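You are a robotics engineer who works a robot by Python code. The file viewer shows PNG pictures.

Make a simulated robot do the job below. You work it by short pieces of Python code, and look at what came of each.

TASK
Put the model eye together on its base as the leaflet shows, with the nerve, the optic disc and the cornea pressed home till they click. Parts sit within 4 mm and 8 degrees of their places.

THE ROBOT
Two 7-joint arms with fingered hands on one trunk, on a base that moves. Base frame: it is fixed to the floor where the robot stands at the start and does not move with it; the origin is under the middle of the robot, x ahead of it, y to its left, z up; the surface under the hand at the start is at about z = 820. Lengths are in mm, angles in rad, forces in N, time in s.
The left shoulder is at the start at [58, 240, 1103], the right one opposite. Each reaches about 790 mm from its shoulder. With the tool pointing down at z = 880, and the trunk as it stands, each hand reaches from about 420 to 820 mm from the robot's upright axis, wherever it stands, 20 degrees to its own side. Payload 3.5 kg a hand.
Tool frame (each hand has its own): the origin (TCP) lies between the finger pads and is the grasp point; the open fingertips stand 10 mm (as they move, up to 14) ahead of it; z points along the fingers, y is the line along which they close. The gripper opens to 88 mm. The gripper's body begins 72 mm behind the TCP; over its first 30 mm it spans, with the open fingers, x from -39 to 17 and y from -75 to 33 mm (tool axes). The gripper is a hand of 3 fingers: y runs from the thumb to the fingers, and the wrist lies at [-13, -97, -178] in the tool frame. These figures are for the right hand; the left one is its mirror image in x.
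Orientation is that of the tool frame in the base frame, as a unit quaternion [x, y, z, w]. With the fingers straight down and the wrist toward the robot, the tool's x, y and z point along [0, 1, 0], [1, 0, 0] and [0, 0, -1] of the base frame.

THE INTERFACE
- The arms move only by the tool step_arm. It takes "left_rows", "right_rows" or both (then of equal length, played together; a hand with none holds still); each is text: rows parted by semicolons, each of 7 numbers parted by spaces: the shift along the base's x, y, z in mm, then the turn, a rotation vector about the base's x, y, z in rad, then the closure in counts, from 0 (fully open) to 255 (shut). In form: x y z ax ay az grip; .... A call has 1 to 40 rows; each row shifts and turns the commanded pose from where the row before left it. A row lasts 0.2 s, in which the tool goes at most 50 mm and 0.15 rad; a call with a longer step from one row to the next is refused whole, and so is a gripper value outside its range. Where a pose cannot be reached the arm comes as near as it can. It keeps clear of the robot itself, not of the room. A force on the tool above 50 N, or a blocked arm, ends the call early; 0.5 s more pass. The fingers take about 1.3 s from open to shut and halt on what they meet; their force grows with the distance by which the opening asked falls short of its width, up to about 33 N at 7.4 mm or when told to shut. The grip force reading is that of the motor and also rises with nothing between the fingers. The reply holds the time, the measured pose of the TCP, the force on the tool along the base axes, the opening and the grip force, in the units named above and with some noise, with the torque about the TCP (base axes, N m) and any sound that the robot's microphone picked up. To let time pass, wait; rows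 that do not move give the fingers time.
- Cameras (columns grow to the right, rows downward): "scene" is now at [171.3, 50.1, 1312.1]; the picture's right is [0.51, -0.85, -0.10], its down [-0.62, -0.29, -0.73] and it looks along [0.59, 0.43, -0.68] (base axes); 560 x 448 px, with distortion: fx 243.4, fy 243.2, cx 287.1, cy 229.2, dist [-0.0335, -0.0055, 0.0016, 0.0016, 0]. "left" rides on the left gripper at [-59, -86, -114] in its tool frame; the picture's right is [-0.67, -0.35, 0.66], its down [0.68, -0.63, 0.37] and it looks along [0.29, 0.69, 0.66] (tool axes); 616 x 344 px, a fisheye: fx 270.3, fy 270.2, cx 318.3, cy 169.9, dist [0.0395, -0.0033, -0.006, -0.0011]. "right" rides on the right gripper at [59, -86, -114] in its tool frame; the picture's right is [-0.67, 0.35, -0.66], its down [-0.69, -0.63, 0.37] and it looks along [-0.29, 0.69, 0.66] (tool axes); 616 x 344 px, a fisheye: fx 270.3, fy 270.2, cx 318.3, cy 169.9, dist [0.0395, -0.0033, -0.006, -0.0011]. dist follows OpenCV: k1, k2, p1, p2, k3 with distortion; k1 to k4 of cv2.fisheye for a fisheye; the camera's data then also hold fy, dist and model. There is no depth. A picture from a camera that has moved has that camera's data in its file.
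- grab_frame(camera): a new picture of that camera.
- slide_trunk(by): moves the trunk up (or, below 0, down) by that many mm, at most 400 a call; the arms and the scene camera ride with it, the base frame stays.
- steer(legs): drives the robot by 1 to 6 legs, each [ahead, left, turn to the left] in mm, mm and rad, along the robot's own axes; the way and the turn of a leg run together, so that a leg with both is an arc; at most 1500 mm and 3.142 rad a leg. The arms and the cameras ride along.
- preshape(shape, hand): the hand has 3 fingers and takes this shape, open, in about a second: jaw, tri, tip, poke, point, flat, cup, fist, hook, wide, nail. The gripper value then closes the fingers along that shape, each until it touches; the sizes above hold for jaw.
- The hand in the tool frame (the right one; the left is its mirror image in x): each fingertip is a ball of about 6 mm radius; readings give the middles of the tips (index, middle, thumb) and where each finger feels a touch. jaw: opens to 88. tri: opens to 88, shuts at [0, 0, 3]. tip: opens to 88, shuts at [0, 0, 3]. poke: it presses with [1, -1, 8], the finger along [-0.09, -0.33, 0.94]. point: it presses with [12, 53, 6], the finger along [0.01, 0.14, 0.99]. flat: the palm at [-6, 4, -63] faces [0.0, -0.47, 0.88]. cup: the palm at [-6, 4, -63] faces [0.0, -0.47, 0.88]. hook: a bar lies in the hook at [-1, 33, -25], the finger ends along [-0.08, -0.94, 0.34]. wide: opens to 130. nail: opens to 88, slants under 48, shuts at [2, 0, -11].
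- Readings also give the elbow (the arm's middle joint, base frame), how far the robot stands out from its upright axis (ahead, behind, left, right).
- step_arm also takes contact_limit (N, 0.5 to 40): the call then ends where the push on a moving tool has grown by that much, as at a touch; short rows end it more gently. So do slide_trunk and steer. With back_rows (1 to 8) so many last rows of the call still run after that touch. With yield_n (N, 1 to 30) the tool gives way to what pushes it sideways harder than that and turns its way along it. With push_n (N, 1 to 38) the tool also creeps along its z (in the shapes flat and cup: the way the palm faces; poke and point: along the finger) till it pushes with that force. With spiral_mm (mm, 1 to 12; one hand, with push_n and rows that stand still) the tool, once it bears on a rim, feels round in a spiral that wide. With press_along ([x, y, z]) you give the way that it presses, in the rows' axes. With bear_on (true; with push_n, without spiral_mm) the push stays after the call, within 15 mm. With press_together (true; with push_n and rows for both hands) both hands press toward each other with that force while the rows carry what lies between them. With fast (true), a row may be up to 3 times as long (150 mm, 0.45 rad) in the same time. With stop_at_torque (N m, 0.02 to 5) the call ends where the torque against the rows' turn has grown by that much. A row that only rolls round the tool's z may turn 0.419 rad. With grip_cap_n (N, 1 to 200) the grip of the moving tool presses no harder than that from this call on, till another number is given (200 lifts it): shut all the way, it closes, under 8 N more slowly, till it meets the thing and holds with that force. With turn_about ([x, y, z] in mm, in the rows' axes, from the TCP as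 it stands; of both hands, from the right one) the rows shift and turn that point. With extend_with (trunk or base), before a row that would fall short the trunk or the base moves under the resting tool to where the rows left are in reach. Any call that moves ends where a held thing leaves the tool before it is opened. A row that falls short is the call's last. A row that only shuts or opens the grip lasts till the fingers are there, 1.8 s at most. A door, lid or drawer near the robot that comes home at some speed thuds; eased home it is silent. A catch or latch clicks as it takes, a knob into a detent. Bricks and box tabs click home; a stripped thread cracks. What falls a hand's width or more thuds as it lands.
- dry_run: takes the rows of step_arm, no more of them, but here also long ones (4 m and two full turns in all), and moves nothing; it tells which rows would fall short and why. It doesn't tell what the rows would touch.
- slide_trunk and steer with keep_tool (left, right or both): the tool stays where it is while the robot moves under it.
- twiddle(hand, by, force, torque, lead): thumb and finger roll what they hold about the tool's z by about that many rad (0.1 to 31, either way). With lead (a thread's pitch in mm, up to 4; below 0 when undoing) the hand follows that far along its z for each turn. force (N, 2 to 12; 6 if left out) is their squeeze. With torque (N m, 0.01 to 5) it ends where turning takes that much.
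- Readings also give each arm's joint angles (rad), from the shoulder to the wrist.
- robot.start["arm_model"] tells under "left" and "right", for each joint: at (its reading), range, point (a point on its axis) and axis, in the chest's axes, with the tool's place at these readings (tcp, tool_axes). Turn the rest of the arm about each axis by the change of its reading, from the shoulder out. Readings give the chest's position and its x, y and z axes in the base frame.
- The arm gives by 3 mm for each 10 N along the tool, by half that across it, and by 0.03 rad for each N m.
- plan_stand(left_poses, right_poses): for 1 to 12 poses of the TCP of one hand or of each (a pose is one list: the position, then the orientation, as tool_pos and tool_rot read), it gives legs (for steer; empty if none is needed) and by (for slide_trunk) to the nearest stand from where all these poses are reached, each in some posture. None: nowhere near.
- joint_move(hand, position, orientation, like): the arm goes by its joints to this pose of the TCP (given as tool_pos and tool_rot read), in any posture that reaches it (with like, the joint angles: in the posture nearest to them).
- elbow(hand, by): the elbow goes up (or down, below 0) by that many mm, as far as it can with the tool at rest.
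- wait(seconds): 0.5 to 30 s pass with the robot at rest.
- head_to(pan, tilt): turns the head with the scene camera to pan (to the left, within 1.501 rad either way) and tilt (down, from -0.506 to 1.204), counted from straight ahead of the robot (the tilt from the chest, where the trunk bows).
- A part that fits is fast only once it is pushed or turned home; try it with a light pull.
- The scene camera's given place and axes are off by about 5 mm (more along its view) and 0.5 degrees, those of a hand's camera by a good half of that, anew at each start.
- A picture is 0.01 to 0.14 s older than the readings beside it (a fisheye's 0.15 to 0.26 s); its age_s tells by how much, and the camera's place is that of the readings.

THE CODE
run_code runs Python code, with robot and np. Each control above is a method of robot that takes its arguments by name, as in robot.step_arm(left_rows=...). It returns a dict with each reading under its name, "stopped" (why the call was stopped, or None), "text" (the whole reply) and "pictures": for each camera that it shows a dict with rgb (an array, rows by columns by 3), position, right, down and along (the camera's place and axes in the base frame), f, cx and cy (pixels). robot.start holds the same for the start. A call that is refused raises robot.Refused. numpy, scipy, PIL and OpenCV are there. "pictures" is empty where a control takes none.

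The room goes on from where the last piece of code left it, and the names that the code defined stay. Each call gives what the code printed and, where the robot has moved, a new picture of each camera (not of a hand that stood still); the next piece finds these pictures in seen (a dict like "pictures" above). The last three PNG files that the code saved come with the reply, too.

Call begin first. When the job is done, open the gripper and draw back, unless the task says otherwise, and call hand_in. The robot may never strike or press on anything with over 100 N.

Request:
begin()

```text
The code runs in /workdir/runs/start0.
time: 0.0
left_tool_pos: [336.3, 450.2, 1150.3]
left_tool_rot: [0.708, 0.707, 0.0, 0.001]
left_contact_force: [0.7, 0.0, -0.9]
left_torque: [-0.01, 0.01, -0.03]
left_opening: 87.6
left_finger_force: 0.0
left_shape: jaw
left_fingertips: [[-4.7, 48.7, 2.1], [9.5, 50.1, 3.2], [-0.2, -49.6, 1.1]]
left_joint angles: [-0.499, 1.559, 1.473, 2.012, 2.44, -2.044, 1.063]
left_elbow: [36.1, 538.0, 1139.1]
right_tool_pos: [347.5, 15.9, 1138.3]
right_tool_rot: [0.714, 0.7, -0.012, -0.004]
right_contact_force: [0.1, -0.4, -0.5]
right_torque: [0.0, 0.04, -0.01]
right_opening: 87.6
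right_finger_force: 0.2
right_shape: jaw
right_fingertips: [[4.7, 49.1, 2.7], [-9.1, 50.0, 3.9], [-0.6, -50.0, 1.0]]
right_joint angles: [2.417, 0.78, -1.258, 2.087, -2.094, 2.037, -1.962]
right_elbow: [305.6, -277.9, 1330.3]
trunk travel left (down, up): [-185.0, 270.0]
robot x, y, heading: [3.3, -0.4, 0.001]
stands out: [413.0, 230.0, 606.0, 335.0]
chest position: [30.3, 1.5, 1105.2]
chest axes: [[0.9811, -0.0003, -0.1933], [0.0, 1.0, -0.0017], [0.1933, 0.0016, 0.9811]]
head pan, tilt: [0.548, 0.579]
at 0 s; pictures: scene, right, left
```

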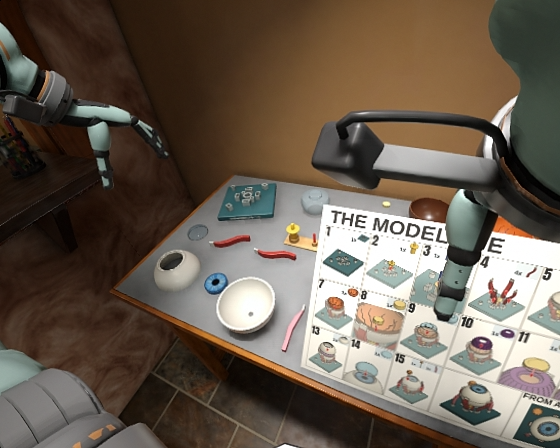

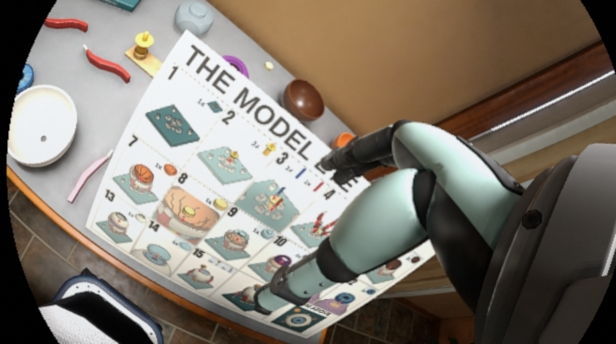

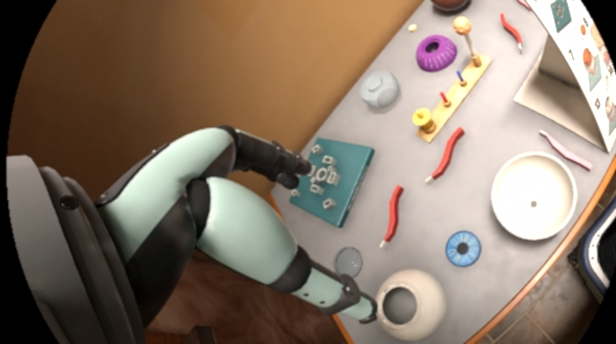

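```python
import numpy as np, cv2, json
from PIL import Image
print(robot.start.keys())
for k,v in robot.start.items():
    if k not in('pictures','text'): print(k,v)
for c,p in robot.start['pictures'].items():
    print(c,{k:(v if k!='rgb' else v.shape) for k,v in p.items()})
def save(p,name,s=2,box=None):
    im=p['rgb'] if isinstance(p,dict) else p
    if box: im=im[box[1]:box[3],box[0]:box[2]]
    Image.fromarray(im).resize((int(im.shape[1]*s),int(im.shape[0]*s)),Image.LANCZOS).save(name)
P=robot.start['pictures']
save(P['scene'],'a.png',3,(90,150,560,448))
save(P['left'],'b.png',3,(260,0,616,344))
save(P['right'],'c.png',3,(0,0,450,344))
```

```text
dict_keys(['stopped', 'text', 'time', 'left_tool_pos', 'left_tool_rot', 'left_contact_force', 'left_torque', 'left_opening', 'left_finger_force', 'left_shape', 'left_fingertips', 'left_joint angles', 'left_elbow', 'right_tool_pos', 'right_tool_rot', 'right_contact_force', 'right_torque', 'right_opening', 'right_finger_force', 'right_shape', 'right_fingertips', 'right_joint angles', 'right_elbow', 'trunk travel left (down, up)', 'robot x, y, heading', 'stands out', 'chest position', 'chest axes', 'head pan, tilt', 'pictures', 'arm_model'])
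stopped None
time 0.0
left_tool_pos [336.3, 450.2, 1150.3]
left_tool_rot [0.708, 0.707, 0.0, 0.001]
left_contact_force [0.7, 0.0, -0.9]
left_torque [-0.01, 0.01, -0.03]
left_opening 87.6
left_finger_force 0.0
left_shape jaw
left_fingertips [[-4.7, 48.7, 2.1], [9.5, 50.1, 3.2], [-0.2, -49.6, 1.1]]
left_joint angles [-0.499, 1.559, 1.473, 2.012, 2.44, -2.044, 1.063]
left_elbow [36.1, 538.0, 1139.1]
right_tool_pos [347.5, 15.9, 1138.3]
right_tool_rot [0.714, 0.7, -0.012, -0.004]
right_contact_force [0.1, -0.4, -0.5]
right_torque [0.0, 0.04, -0.01]
right_opening 87.6
right_finger_force 0.2
right_shape jaw
right_fingertips [[4.7, 49.1, 2.7], [-9.1, 50.0, 3.9], [-0.6, -50.0, 1.0]]
right_joint angles [2.417, 0.78, -1.258, 2.087, -2.094, 2.037, -1.962]
right_elbow [305.6, -277.9, 1330.3]
trunk travel left (down, up) [-185.0, 270.0]
robot x, y, heading [3.3, -0.4, 0.001]
stands out [413.0, 230.0, 606.0, 335.0]
chest position [30.3, 1.5, 1105.2]
chest axes [[0.9811, -0.0003, -0.1933], [0.0, 1.0, -0.0017], [0.1933, 0.0016, 0.9811]]
head pan, tilt [0.548, 0.579]
arm_model {'left': {'at': [-0.49829, 1.55788, 1.47271, 2.01324, 2.43927, -2.04378, 1.06308], 'range': [[-1.15192, 2.96706], [-0.40143, 2.56563], [-2.56563, 2.56563], [0.03491, 2.51327], [-2.86234, 2.86234], [-2.86234, 2.86234], [-3.00197, 3.00197]], 'point': [[37.3, 171.2, 1.1], [27.7, 237.8, 3.5], [14.4, 327.2, 5.7], [-1.2, 537.3, 35.1], [51.7, 530.0, 114.8], [158.3, 458.2, 260.6], [199.3, 458.3, 224.0]], 'axis': [[0.001, -0.9549, -0.2971], [0.8794, 0.1423, -0.4544], [0.1475, -0.9888, -0.0242], [0.8308, 0.1371, -0.5394], [-0.5482, 0.3696, -0.7503], [-0.8773, -0.4199, -0.2325], [-0.7459, -0.0016, 0.6661]], 'slides': [False, False, False, False, False, False, False], 'tcp': [288.0, 445.9, 105.1], 'tool_axes': [[0.0004, 1.0, 0.0029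], [0.9808, -0.001, 0.1949], [0.1949, 0.0028, -0.9808]]}, 'right': {'at': [2.41711, 0.77964, -1.25838, 2.08706, -2.09474, 2.0368, -1.96088], 'range': [[-1.15192, 2.96706], [-0.40143, 2.56563], [-2.56563, 2.56563], [0.03491, 2.51327], [-2.86234, 2.86234], [-2.86234, 2.86234], [-3.00197, 3.00197]], 'point': [[37.4, -174.8, 0.5], [50.5, -232.0, 33.8], [103.5, -254.2, 103.5], [228.8, -278.1, 273.8], [222.7, -182.8, 282.8], [176.5, 3.7, 252.8], [216.7, 2.6, 215.3]], 'axis': [[-0.0004, -0.9558, 0.294], [0.7503, -0.1946, -0.6318], [0.5863, -0.2455, 0.772], [-0.8079, -0.1068, 0.5796], [-0.2374, 0.9591, -0.1542], [-0.1733, 0.3294, -0.9282], [0.731, -0.0191, -0.6821]], 'slides': [False, False, False, False, False, False, False], 'tcp': [303.0, 12.9, 94.4], 'tool_axes': [[0.0223, 0.9998, -0.0042], [0.9846, -0.0212, 0.1735], [0.1733, -0.008, -0.9848]]}}
scene {'position': array([ 171.3,   50.1, 1312.1]), 'right': array([ 0.5112, -0.8537, -0.0993]), 'down': array([-0.6204, -0.2866, -0.7301]), 'along': array([ 0.5948,  0.4348, -0.6761]), 'f': 243.4, 'cx': 287.1, 'cy': 229.2, 'fy': 243.2, 'dist': array([-0.0335, -0.0055,  0.0016,  0.0016,  0.    ]), 'model': 'radial', 'age_s': 0.04, 'rgb': (448, 560, 3)}
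right {'position': array([ 266.2,   76.3, 1252.8]), 'right': array([ 0.3485, -0.67  ,  0.6555]), 'down': array([-0.6517, -0.6757, -0.3442]), 'along': array([ 0.6736, -0.3073, -0.6721]), 'f': 270.3, 'cx': 318.3, 'cy': 169.9, 'fy': 270.2, 'dist': array([ 0.0395, -0.0033, -0.006 , -0.0011]), 'model': 'fisheye', 'age_s': 0.177, 'rgb': (344, 616, 3)}
left {'position': array([ 250.1,  390.6, 1266.1]), 'right': array([-0.3516, -0.6703, -0.6535]), 'down': array([-0.6284,  0.6864, -0.366 ]), 'along': array([ 0.6938,  0.282 , -0.6626]), 'f': 270.3, 'cx': 318.3, 'cy': 169.9, 'fy': 270.2, 'dist': array([ 0.0395, -0.0033, -0.006 , -0.0011]), 'model': 'fisheye', 'age_s': 0.201, 'rgb': (344, 616, 3)}
at 0 s; pictures: a.png, b.png, c.png
```

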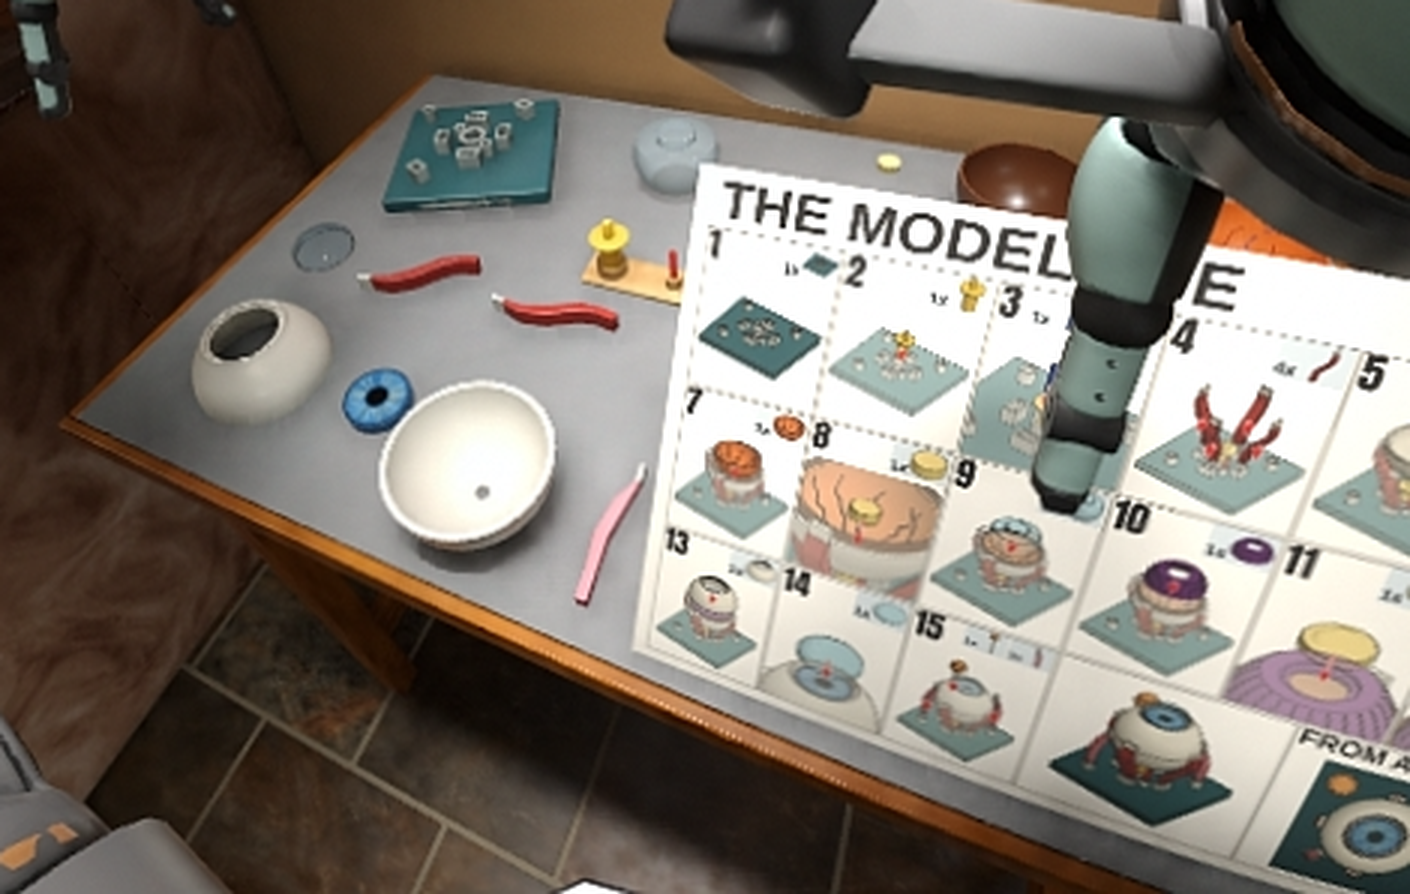

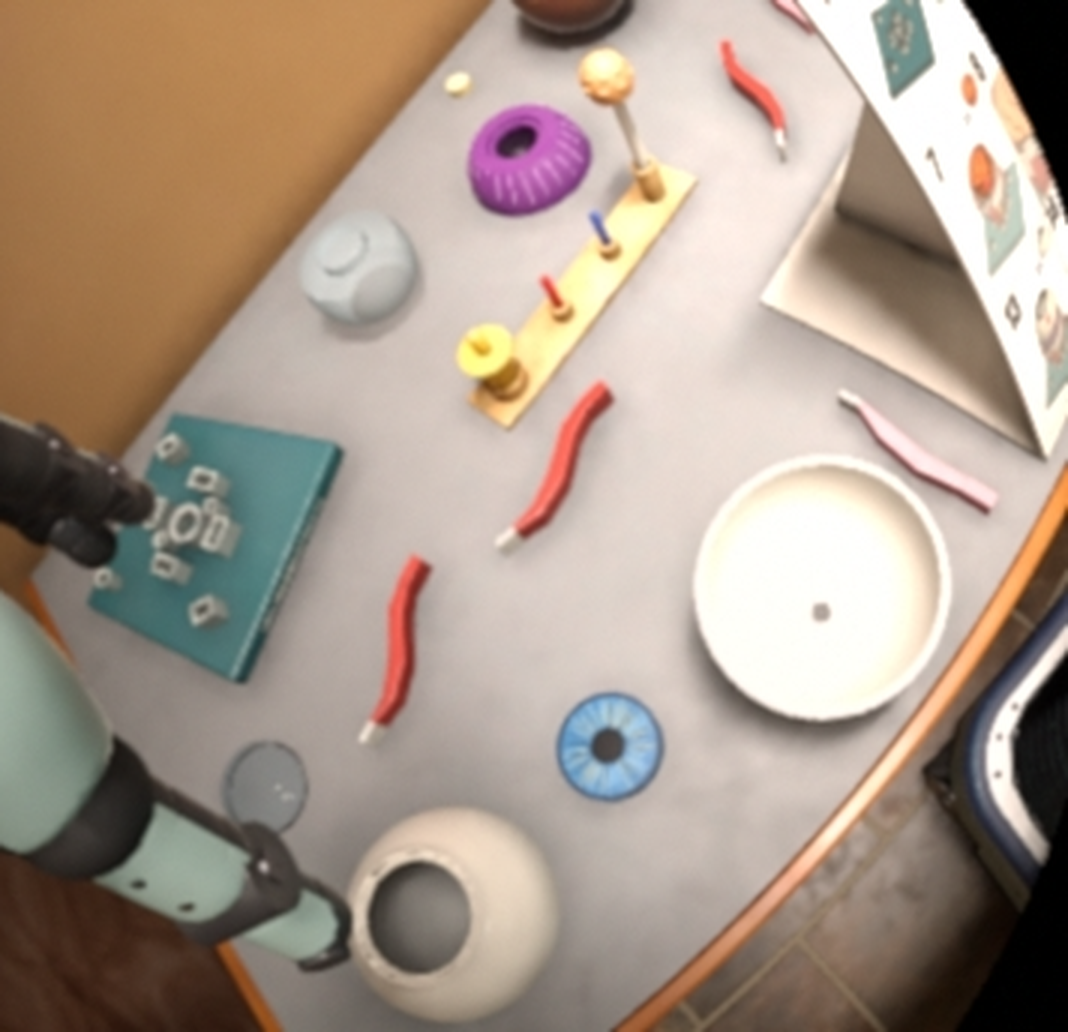

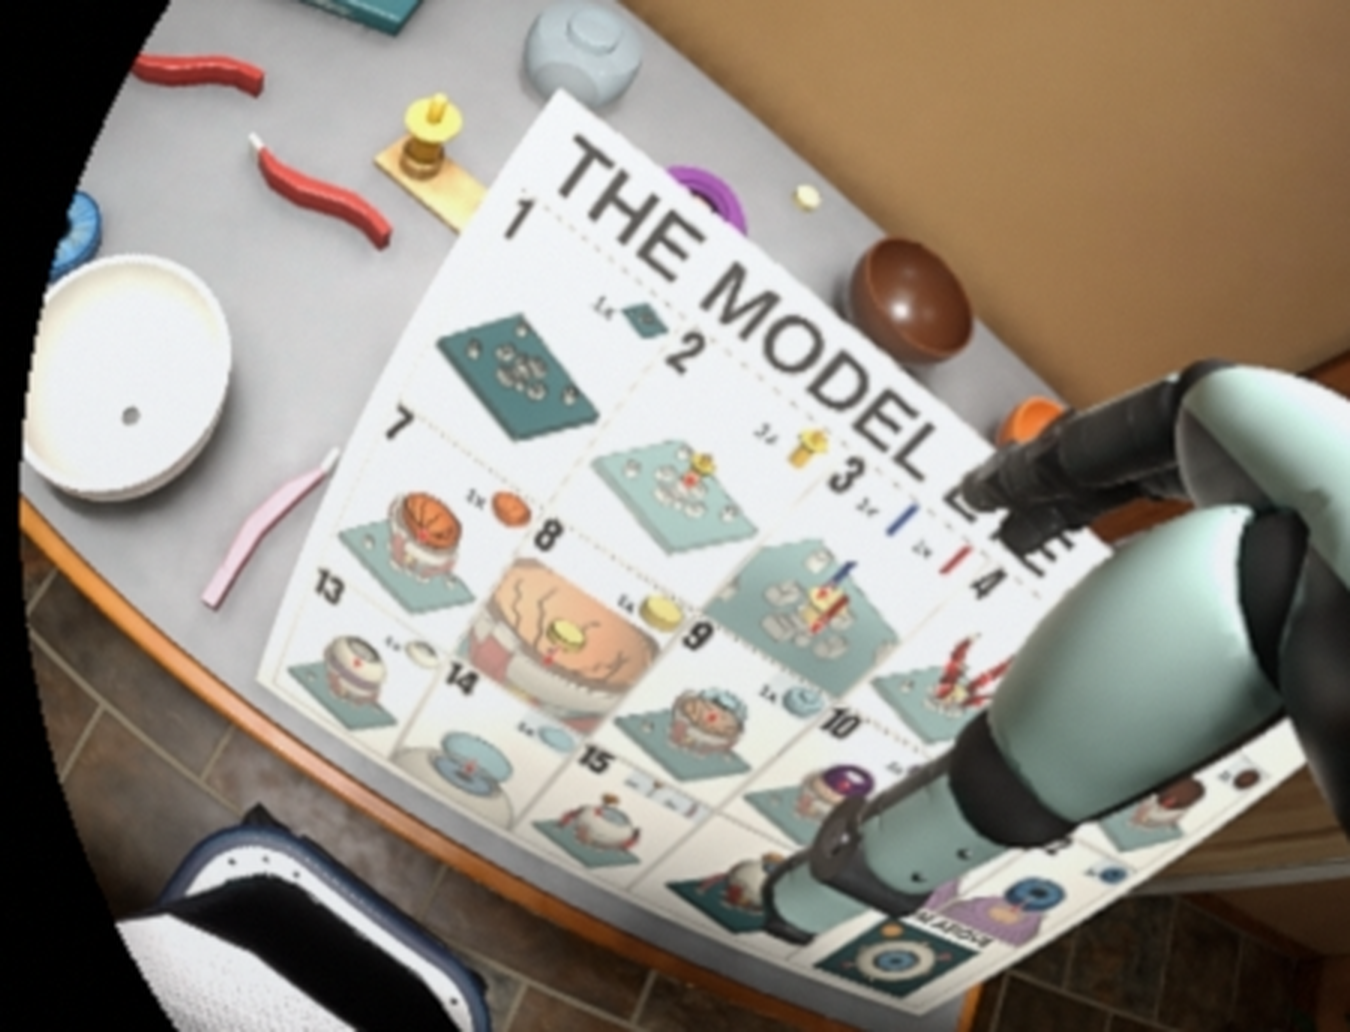

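```python
lib = r'''
import numpy as np, cv2
from PIL import Image, ImageDraw
from scipy.spatial.transform import Rotation as Rot
def camR(p): return np.array([p['right'],p['down'],p['along']],float)
def proj(p,X):
    X=np.asarray(X,float); sh=X.shape[:-1]; X=X.reshape(-1,3)
    c=(X-np.asarray(p['position']))@camR(p).T
    d=p['dist']
    if p['model']=='fisheye':
        r=np.hypot(c[:,0],c[:,1])+1e-12; th=np.arctan2(r,c[:,2])
        td=th*(1+d[0]*th**2+d[1]*th**4+d[2]*th**6+d[3]*th**8)
        u=c[:,0]/r*td; v=c[:,1]/r*td
        bad=th>1.35
    else:
        x=c[:,0]/c[:,2]; y=c[:,1]/c[:,2]; r2=x*x+y*y
        k=1+d[0]*r2+d[1]*r2**2+d[4]*r2**3
        u=x*k+2*d[2]*x*y+d[3]*(r2+2*x*x); v=y*k+d[2]*(r2+2*y*y)+2*d[3]*x*y
        bad=(c[:,2]<=0)|(r2>3.6)
    o=np.stack([u*p['f']+p['cx'],v*p['fy']+p['cy']],1); o[bad]=-1e4
    return o.reshape(sh+(2,))
def ray(p,uv):
    u=(uv[0]-p['cx'])/p['f']; v=(uv[1]-p['cy'])/p['fy']; d=p['dist']
    if p['model']=='fisheye':
        td=np.hypot(u,v)+1e-12; th=td
        for i in range(30): th=td/(1+d[0]*th**2+d[1]*th**4+d[2]*th**6+d[3]*th**8)
        c=np.array([u/td*np.sin(th),v/td*np.sin(th),np.cos(th)])
    else:
        x,y=u,v
        for i in range(40):
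            r2=x*x+y*y;k=1+d[0]*r2+d[1]*r2**2+d[4]*r2**3
            x,y=(u-2*d[2]*x*y-d[3]*(r2+2*x*x))/k,(v-d[2]*(r2+2*y*y)-2*d[3]*x*y)/k
        c=np.array([x,y,1.]); c/=np.linalg.norm(c)
    w=camR(p).T@c
    return w/np.linalg.norm(w)
def onz(p,uv,z):
    r=ray(p,uv); o=np.asarray(p['position']); return o+r*(z-o[2])/r[2]
def tri(obs):
    A=np.zeros((3,3));b=np.zeros(3)
    for p,uv in obs:
        r=ray(p,uv); M=np.eye(3)-np.outer(r,r); A+=M; b+=M@np.asarray(p['position'])
    X=np.linalg.solve(A,b)
    res=[float(np.linalg.norm(np.cross(X-np.asarray(p['position']),ray(p,uv)))) for p,uv in obs]
    return X,np.round(res,1)
def plane(p,o,ex,ey,w,h,s):
    # picture of a plane: origin o is top left, ex to the right, ey down; w,h mm; s px/mm
    gx,gy=np.meshgrid(np.arange(int(w*s))/s,np.arange(int(h*s))/s)
    X=np.asarray(o,float)+gx[...,None]*np.asarray(ex,float)+gy[...,None]*np.asarray(ey,float)
    uv=proj(p,X).astype(np.float32)
    return cv2.remap(p['rgb'],uv[...,0],uv[...,1],cv2.INTER_CUBIC)
def top(p,x0,x1,y0,y1,z,s,grid=50,name=None):
    im=plane(p,[x1,y1,z],[0,-1,0],[-1,0,0],y1-y0,x1-x0,s).copy()
    if grid:
        for x in np.arange(np.ceil(x0/grid)*grid,x1+.1,grid):
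            v=int(round((x1-x)*s)); cv2.putText(im,'%d'%x,(2,v-2),0,.4,(0,255,0),1)
            for y in np.arange(np.ceil(y0/grid)*grid,y1+.1,grid):
                u=int(round((y1-y)*s)); cv2.drawMarker(im,(u,v),(0,255,0),cv2.MARKER_CROSS,6,1)
        for y in np.arange(np.ceil(y0/grid)*grid,y1+.1,grid):
            u=int(round((y1-y)*s)); cv2.putText(im,'%d'%y,(u+2,10),0,.4,(0,255,0),1)
    if name: Image.fromarray(im).save(name)
    return im
def save(p,name,s=2,box=None,ticks=False):
    im=p['rgb'] if isinstance(p,dict) else p
    if box is None: box=(0,0,im.shape[1],im.shape[0])
    box=[int(b) for b in box]; box[0]=max(box[0],0); box[1]=max(box[1],0)
    im=im[box[1]:box[3],box[0]:box[2]]
    o=np.array(Image.fromarray(im).resize((int(im.shape[1]*s),int(im.shape[0]*s)),Image.BICUBIC))
    if ticks:
        t=10 if s>=5 else 20 if s>=2.5 else 50
        for u in range(-(-box[0]//t)*t,box[0]+im.shape[1],t):
            x=int((u-box[0]+.5)*s); cv2.line(o,(x,0),(x,6),(0,255,0),1); cv2.putText(o,str(u),(x-10,18),0,.4,(0,255,0),1)
        for v in range(-(-box[1]//t)*t,box[1]+im.shape[0],t):
            y=int((v-box[1]+.5)*s); cv2.line(o,(0,y),(6,y),(0,255,0),1); cv2.putText(o,str(v),(8,y+4),0,.4,(0,255,0),1)
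    if name: Image.fromarray(o).save(name)
    return o
'''
open('lib1.py','w').write(lib); exec(lib)
np.set_printoptions(precision=2,suppress=True,linewidth=160)
top(P['left'],250,850,-100,750,820,1.5,name='a.png');
top(P['scene'],250,850,-400,750,820,1.2,name='b.png');
top(P['right'],250,850,-400,750,820,1.2,name='c.png');
```

```text
at 0 s; pictures: a.png, b.png, c.png
```

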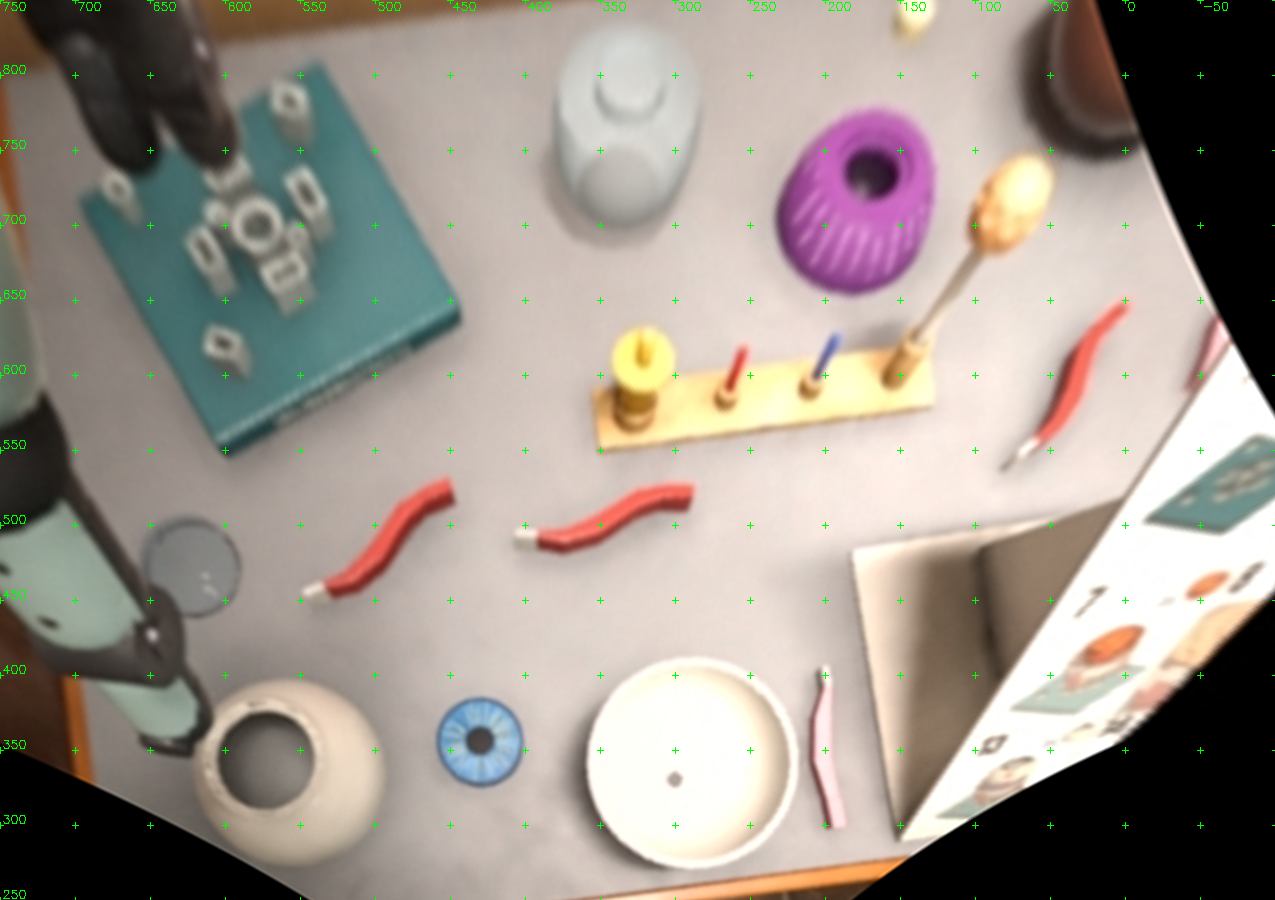

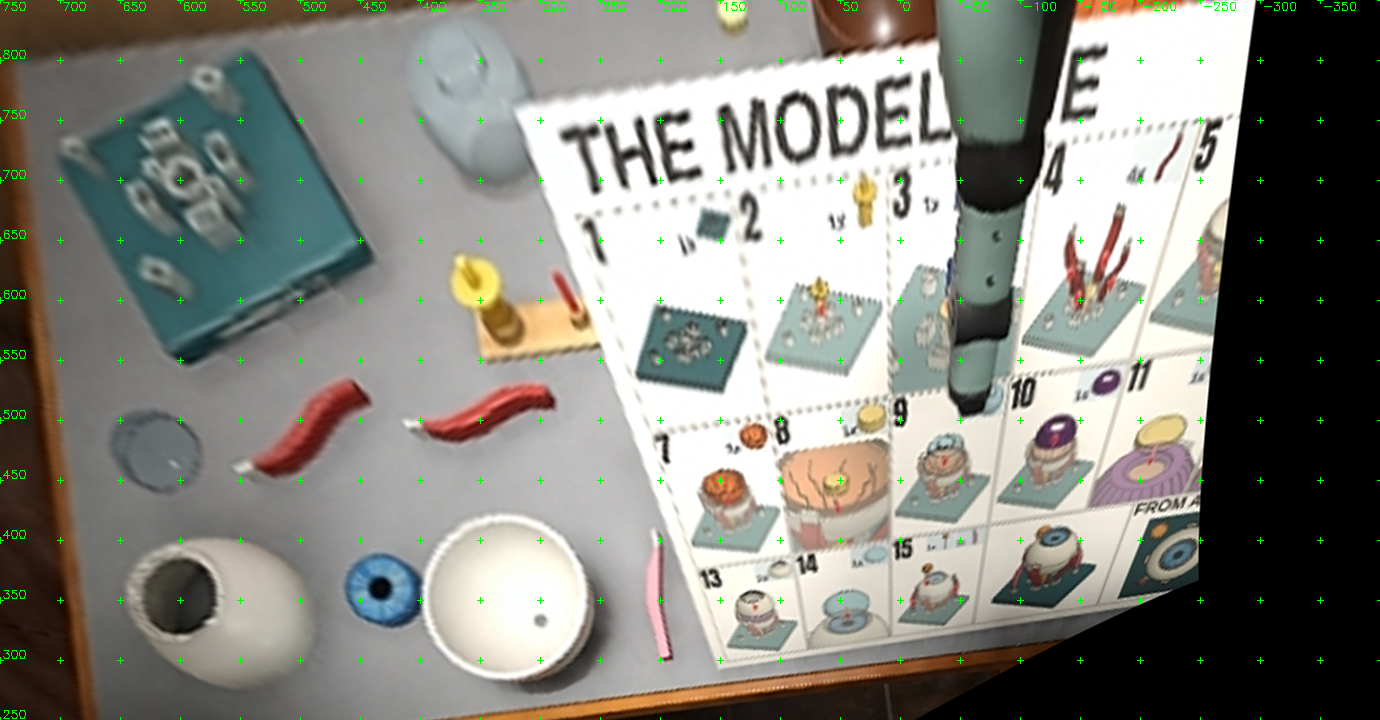

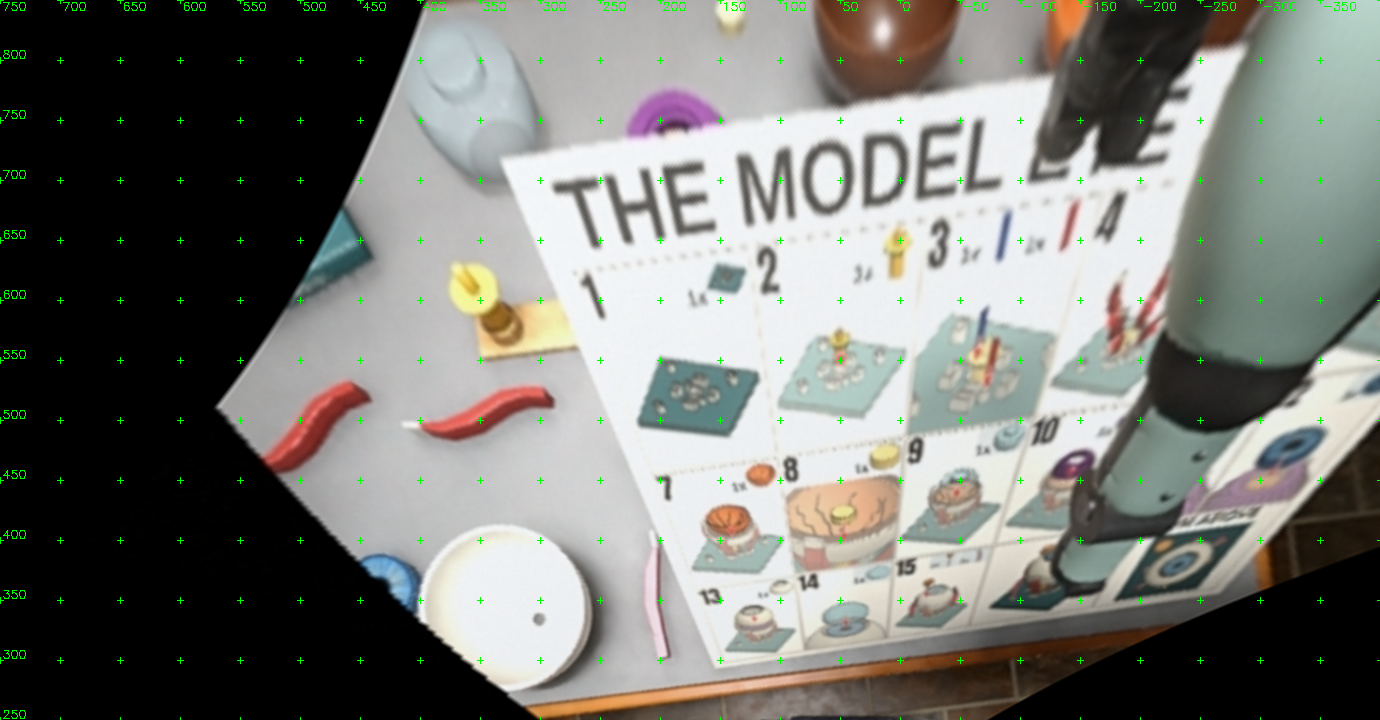

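```python
TL,r1=tri([(P['scene'],(90+700/3,150+165/3)),(P['right'],(560/3,90/3))]);print(TL,r1)
BL,r1=tri([(P['scene'],(90+633/3,150+650/3)),(P['right'],(256/3,685/3)),(P['left'],(260+1046/3,457/3))]);print(BL,r1)
BR=onz(P['right'],(925/3,1015/3),822);print(BR)
lib2=r'''
S={}
G={'left':0,'right':0}
def upd(r):
    for k,v in r.items():
        if k not in('pictures','text'): S[k]=v
    S['text']=r.get('text'); return r
def pos(h): return np.array(S[h+'_tool_pos'],float)
def rot(h): return Rot.from_quat(S[h+'_tool_rot']).as_matrix()
def frc(h): return np.array(S[h+'_contact_force'],float)
def Rz(a): return Rot.from_rotvec([0,0,np.radians(a)]).as_matrix()
def Rv(v,a): v=np.array(v,float); return Rot.from_rotvec(v/np.linalg.norm(v)*np.radians(a)).as_matrix()
RD=np.array([[0,1,0],[1,0,0],[0,0,-1.]])
def Ryz(y,z):
    z=np.array(z,float);z/=np.linalg.norm(z);y=np.array(y,float);y=y-z*(y@z);y/=np.linalg.norm(y)
    return np.array([np.cross(y,z),y,z]).T
def fmt(rows): return '; '.join(' '.join('%.4f'%x for x in r[:6])+' %d'%round(r[6]) for r in rows)
def mkrows(p0,R0,p1,R1,g,st=30,sa=0.1,nmin=1):
    d=np.array(p1,float)-p0; w=Rot.from_matrix(R1@R0.T).as_rotvec()
    n=max(nmin,int(np.ceil(np.linalg.norm(d)/st)),int(np.ceil(np.linalg.norm(w)/sa)))
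    return [list(d/n)+list(w/n)+[g]]*n
def snd(r):
    return [l for l in r['text'].split('\n') if any(w in l.lower() for w in('sound','click','thud','heard','micro'))]
def st(h,r=None):
    s='%s p=%s F=%s T=%s open=%.1f ff=%.1f'%(h,pos(h),frc(h),np.array(S[h+'_torque']),S[h+'_opening'],S[h+'_finger_force'])
    if r is not None:
        if r['stopped']: s+=' STOP:'+str(r['stopped'])
        x=snd(r)
        if x: s+=' '+str(x)
    print(s)
def step(h,rows,**k):
    r=None
    for i in range(0,len(rows),40):
        r=upd(robot.step_arm(**{h+'_rows':fmt(rows[i:i+40])},**k))
        if r['stopped']: break
    G[h]=rows[-1][6]
    return r
def move(h,p=None,R=None,g=None,st_=30,sa=0.1,q=False,nmin=1,**k):
    p=pos(h) if p is None else np.array(p,float); R=rot(h) if R is None else R
    g=G[h] if g is None else g
    r=step(h,mkrows(pos(h),rot(h),p,R,g,st_,sa,nmin),**k)
    e=np.linalg.norm(pos(h)-p); ea=np.degrees(np.linalg.norm(Rot.from_matrix(R@rot(h).T).as_rotvec()))
    if not q or r['stopped'] or e>4 or ea>2: print('err %.1fmm %.1fdeg'%(e,ea),end=' '); st(h,r)
    return r
def rel(h,d,st_=10,g=None,q=False,w=(0,0,0),sa=0.1,**k):
    d=np.array(d,float); w=np.array(w,float); n=max(1,int(np.ceil(np.linalg.norm(d)/st_-1e-6)),int(np.ceil(np.linalg.norm(w)/sa)))
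    r=step(h,[list(d/n)+list(w/n)+[G[h] if g is None else g]]*n,**k)
    if not q or r['stopped']: st(h,r)
    return r
def grip(h,g,n=1,**k):
    r=step(h,[[0]*6+[g]]*n,**k); st(h,r); return r
def dry(h,p,R):
    rows=mkrows(pos(h),rot(h),p,R,G[h],50,0.15)
    if len(rows)>40: rows=mkrows(pos(h),rot(h),p,R,G[h],100,0.3)
    return robot.dry_run(**{h+'_rows':fmt(rows)})['text']
def quat(R): return [float(x) for x in Rot.from_matrix(R).as_quat()]
def jmove(h,p,R,like=None):
    k={} if like is None else {'like':[float(x) for x in like]}
    r=upd(robot.joint_move(hand=h,position=[float(x) for x in p],orientation=quat(R),**k)); st(h,r); print(S[h+'_joint angles'],S[h+'_elbow']); return r
def grab(c):
    r=upd(robot.grab_frame(camera=c)); p=r['pictures'][c]
    for h in('left','right'):
        p[h+'_p']=pos(h); p[h+'_R']=rot(h)
    return p
CAMP={'left':np.array([-59,-86,-114.]),'right':np.array([59,-86,-114.])}
def _o(M):
    u,s,v=np.linalg.svd(np.array(M)); return u@v
CAMR={'left':_o([[-0.67,-0.35,0.66],[0.68,-0.63,0.37],[0.29,0.69,0.66]]),'right':_o([[-0.67,0.35,-0.66],[-0.69,-0.63,0.37],[-0.29,0.69,0.66]])}
'''
open('lib2.py','w').write(lib2); exec(lib2)
upd(robot.start)
r=robot.grab_frame(camera='scene'); print(r['text']); print(r.keys())
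```

```text
[ 436.03  171.8  1089.09] [0.4 0.4]
[290.92 150.57 821.39] [1.5 0.9 1.6]
[ 357.05 -269.47  822.  ]
taken
dict_keys(['stopped', 'text', 'taken', 'pictures'])
at 0 s; pictures: none, as the robot has not moved
```

```python
ims=[]
for pan,tilt in[(1.4,0.7),(-1.4,0.7),(-0.6,0.6),(0.7,1.1)]:
    r=upd(robot.head_to(pan=pan,tilt=tilt)); print(list(r['pictures'].keys()))
    p=r['pictures'].get('scene') or robot.grab_frame(camera='scene')['pictures']['scene']
    ims.append(p['rgb'])
Image.fromarray(np.vstack([np.hstack(ims[:2]),np.hstack(ims[2:])])).save('a.png')
print(r['text'])
```

```text
[]
[]
[]
[]
time: 9.9
left_tool_pos: [335.9, 450.4, 1150.4]
left_tool_rot: [0.708, 0.707, -0.002, 0.001]
left_contact_force: [-0.5, 0.3, -0.4]
left_torque: [0.01, -0.05, -0.01]
left_opening: 87.6
left_finger_force: 0.1
left_shape: jaw
left_fingertips: [[-4.7, 48.7, 2.1], [9.5, 50.1, 3.2], [-0.2, -49.6, 1.1]]
left_joint angles: [-0.499, 1.557, 1.475, 2.012, 2.442, -2.046, 1.063]
left_elbow: [36.1, 538.0, 1139.1]
right_tool_pos: [347.4, 16.0, 1138.3]
right_tool_rot: [0.714, 0.7, -0.012, -0.004]
right_contact_force: [-0.6, 0.8, 0.9]
right_torque: [-0.02, 0.01, -0.01]
right_opening: 87.6
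right_finger_force: 0.1
right_shape: jaw
right_fingertips: [[4.7, 49.1, 2.7], [-9.1, 50.0, 3.9], [-0.6, -50.0, 1.0]]
right_joint angles: [2.417, 0.778, -1.258, 2.086, -2.093, 2.037, -1.962]
right_elbow: [309.5, -277.8, 1331.7]
trunk travel left (down, up): [-185.0, 270.0]
robot x, y, heading: [3.3, -0.4, 0.001]
stands out: [413.0, 230.0, 606.0, 334.0]
chest position: [30.3, 1.5, 1105.2]
chest axes: [[0.9811, -0.0003, -0.1933], [0.0, 1.0, -0.0017], [0.1933, 0.0016, 0.9811]]
head pan, tilt: [0.698, 1.1]
at 10 s; pictures: scene, a.png
```

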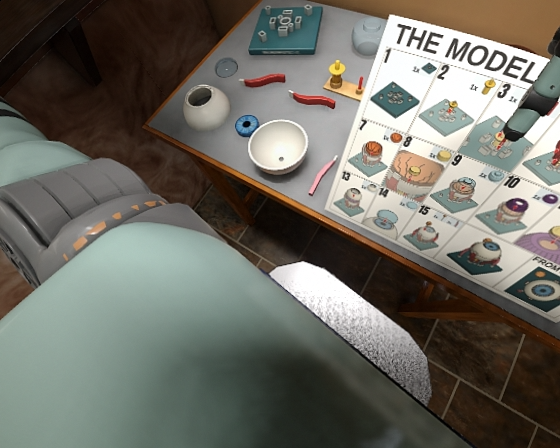

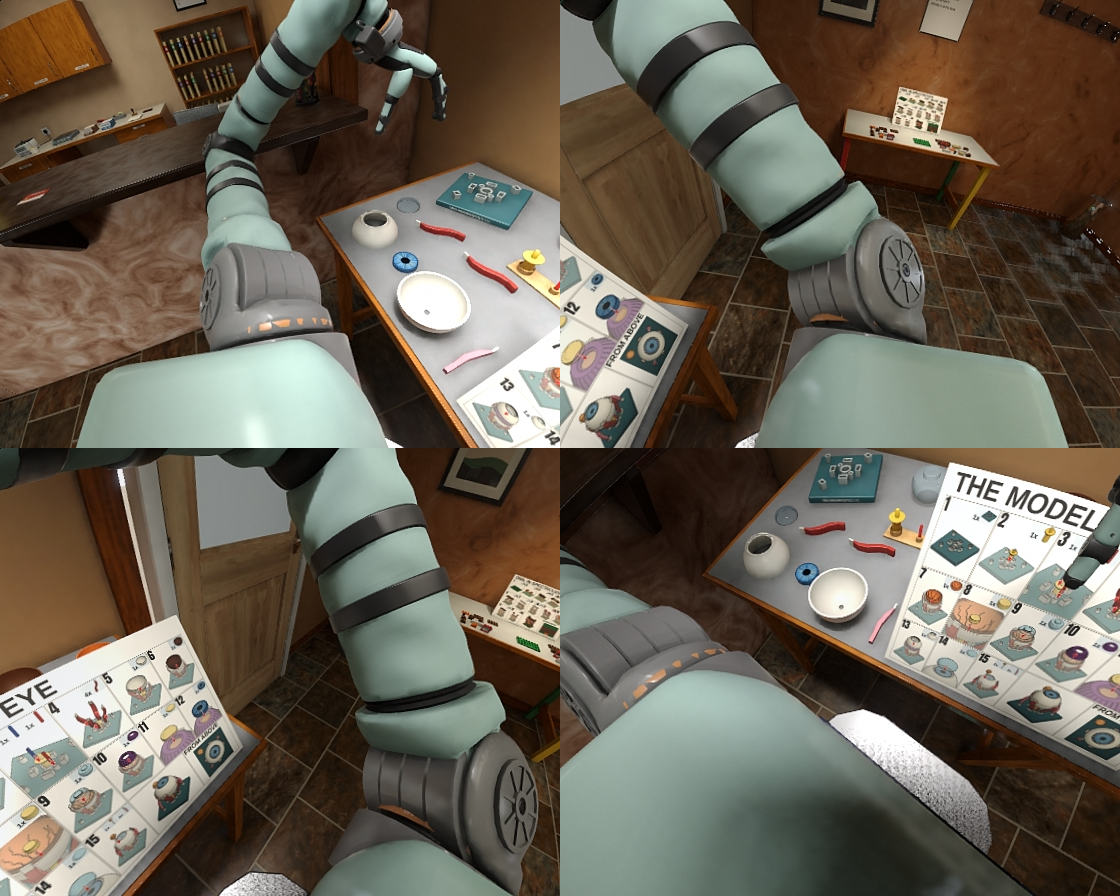

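```python
print(dry('right',[620,-120,1200],RD))
move('right',[400,-20,1200],RD)
move('right',[620,-120,1200],RD)
print(S['right_elbow'],S['right_joint angles'])
p=grab('right'); B1=p
top(p,350,950,-400,400,820,1.5,name='a.png');
```

```text
every row is in reach
right fingertips at the last pose, as now bent (base frame): [[668.0, -115.0, 1199.0], [669.0, -129.0, 1198.0], [569.0, -120.0, 1200.0]]
err 2.9mm 0.3deg right p=[ 398.9  -18.1 1201.9] F=[-0.2 -0.4 -0.3] T=[-0.02  0.01  0.  ] open=87.7 ff=0.2
err 2.1mm 0.4deg right p=[ 619.9 -121.5 1198.5] F=[ 0.1 -0.9  0.3] T=[ 0.03 -0.01  0.02] open=87.7 ff=0.0
[322.7, -328.3, 1286.1] [2.244, 0.922, -1.456, 1.255, -2.063, 1.688, -2.82]
at 14 s; pictures: scene, right, a.png
```

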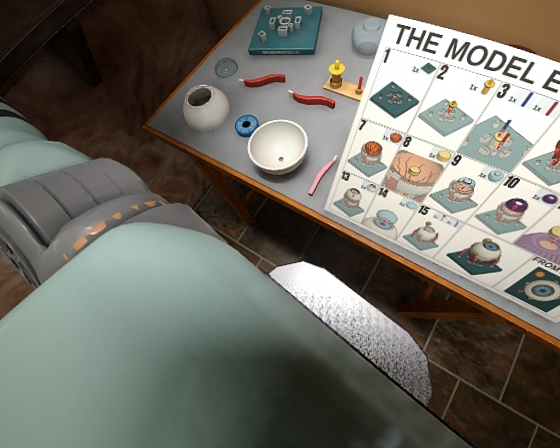

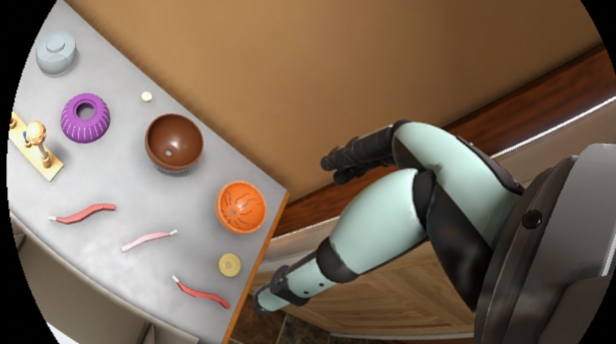

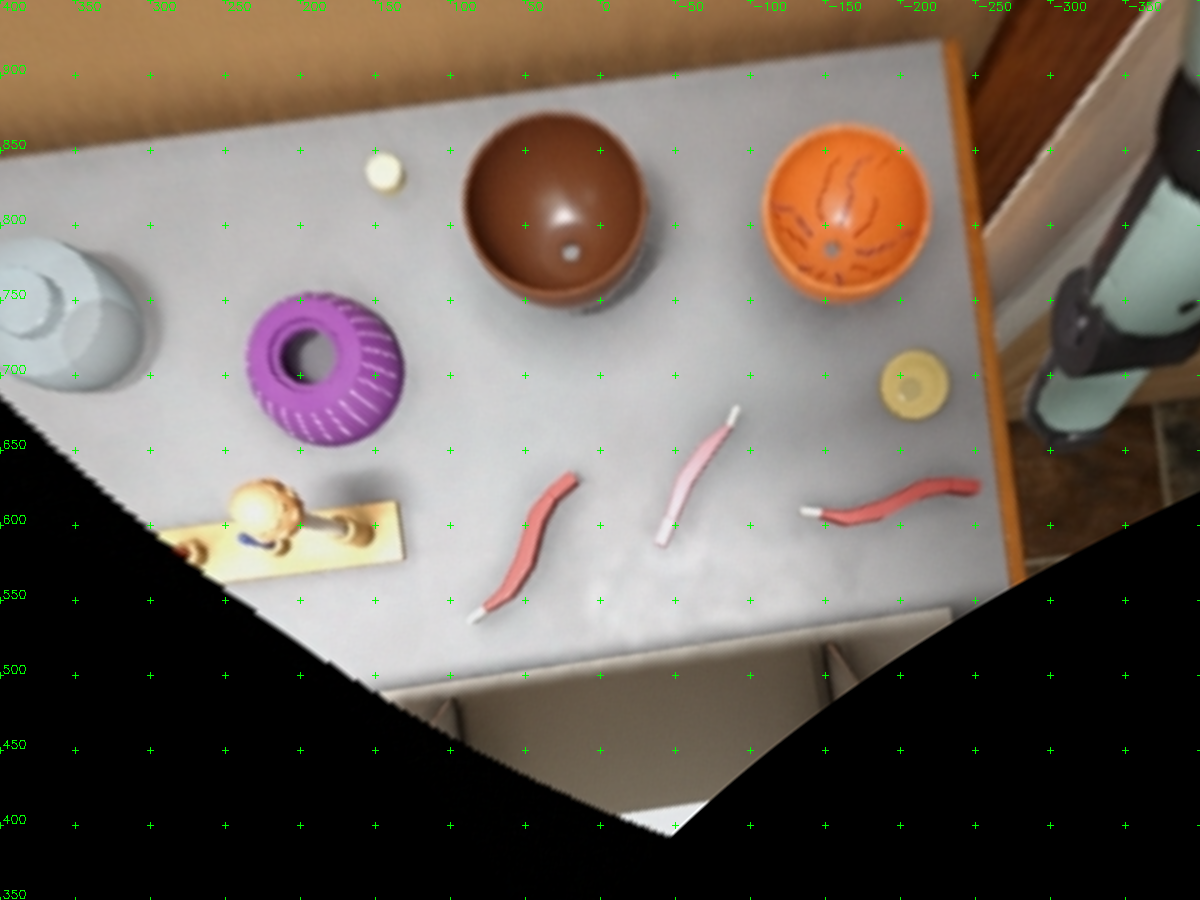

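```python
move('right',[400,-120,1200],RD)
r=upd(robot.steer(legs=[[-300,0,0]])); print(r['text'])
upd(robot.head_to(pan=0,tilt=0.45))
```

```text
err 1.0mm 0.4deg right p=[ 400.1 -120.8 1199.4] F=[-0.2 -0.5 -0.3] T=[ 0.01 -0.03 -0.01] open=87.7 ff=0.2
time: 18.5
left_tool_pos: [38.7, 448.9, 1149.8]
left_tool_rot: [0.708, 0.706, -0.001, 0.001]
left_contact_force: [0.5, 0.1, 1.3]
left_torque: [0.0, -0.01, -0.02]
left_opening: 87.6
left_finger_force: 0.0
left_shape: jaw
left_fingertips: [[-4.7, 48.7, 2.1], [9.5, 50.1, 3.2], [-0.2, -49.6, 1.1]]
left_joint angles: [-0.497, 1.553, 1.464, 2.014, 2.433, -2.037, 1.058]
left_elbow: [-264.3, 538.4, 1140.0]
right_tool_pos: [101.3, -121.8, 1201.5]
right_tool_rot: [0.708, 0.706, 0.002, 0.004]
right_contact_force: [0.2, 0.0, 0.3]
right_torque: [0.01, 0.0, -0.03]
right_opening: 87.7
right_finger_force: 0.0
right_shape: jaw
right_fingertips: [[4.7, 49.1, 2.7], [-9.1, 50.0, 3.9], [-0.6, -50.0, 1.0]]
right_joint angles: [2.412, 1.274, -1.295, 2.107, -2.023, 1.981, -2.409]
right_elbow: [-50.3, -409.0, 1315.8]
trunk travel left (down, up): [-187.0, 268.0]
robot x, y, heading: [-297.3, 0.1, -0.004]
stands out: [462.0, 230.0, 606.0, 468.0]
chest position: [-269.7, 0.6, 1106.7]
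chest axes: [[0.9819, -0.0019, -0.1894], [0.0018, 1.0, -0.001], [0.1894, 0.0007, 0.9819]]
head pan, tilt: [0.7, 1.1]
at 20 s; pictures: scene, right, left
```

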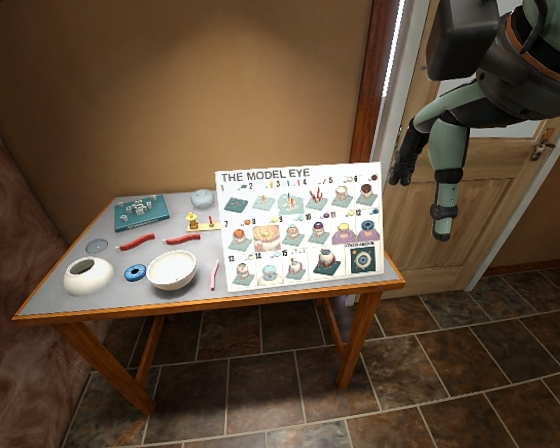

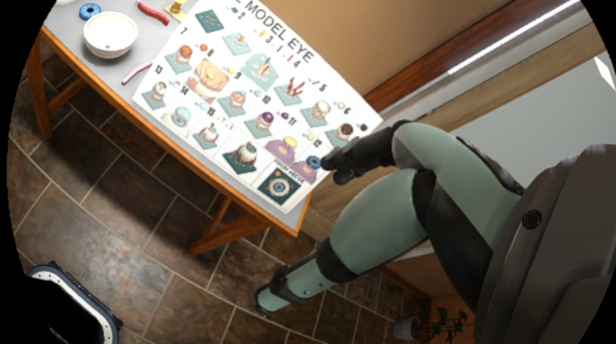

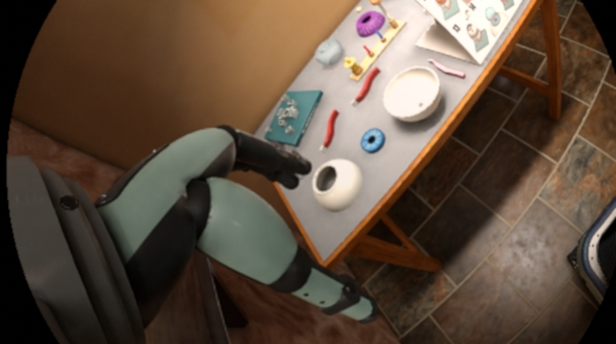

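```python
BL=np.array([290.9,150.6,821.4]);BR=np.array([357,-269.5,821.4]);TL=np.array([436,171.8,1089.1])
ex=(BR-BL)/np.linalg.norm(BR-BL); eu=TL-BL; eu-=ex*(eu@ex); LH=np.linalg.norm(eu); eu/=LH; LW=np.linalg.norm(BR-BL); ln=np.cross(ex,eu)
print(LW,LH,ln)
def campose(h,R,camp): return np.array(camp)-R@CAMP[h]
Rl=Rv([0,1,0],-46)@RD
print(Rl)
def lpose(u,v,D):
    c=TL+ex*u-eu*v+ln*D
    return campose('right',Rl,c)
for u,v in[(70,80),(210,80),(350,80),(350,170),(210,170),(70,170),(70,250),(210,250),(350,250)]:
    t=lpose(u,v,140); print(t,(t-TL)@ln, (t+Rl@np.array([0,30,-40])-TL)@ln)
print(dry('right',lpose(210,80,200),Rl))
```

```text
425.26840936048853 305.22802225295237 [-0.87 -0.14  0.48]
[[ 0.    0.69  0.72]
 [ 1.    0.    0.  ]
 [ 0.    0.72 -0.69]]
[ 429.37   18.59 1068.86] 16.91184413310664 47.50135216457858
[ 451.13 -119.71 1068.86] 16.911844133106673 47.50135216457861
[ 472.89 -258.   1068.86] 16.9118441331067 47.50135216457864
[ 430.18 -264.73  989.93] 16.911844133106786 47.501352164578726
[ 408.42 -126.43  989.93] 16.911844133106758 47.501352164578684
[386.66  11.87 989.93] 16.91184413310673 47.50135216457867
[348.69   5.9  919.77] 16.911844133106648 47.50135216457857
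[ 370.45 -132.4   919.77] 16.911844133106662 47.5013521645786
[ 392.21 -270.7   919.77] 16.911844133106705 47.50135216457864
right hand would fall short: row 7 (row 7: joint 3, 5 at its end (1 is at the shoulder); short by 42.0 mm and 0.105 rad; another posture of the arm reaches the last pose; with extend_with the robot looks for a place from which the rows are in reach)
right fingertips at the last pose, as now bent (base frame): [[434.0, -123.0, 1133.0], [436.0, -137.0, 1133.0], [365.0, -128.0, 1062.0]]
at 20 s; pictures: scene
```

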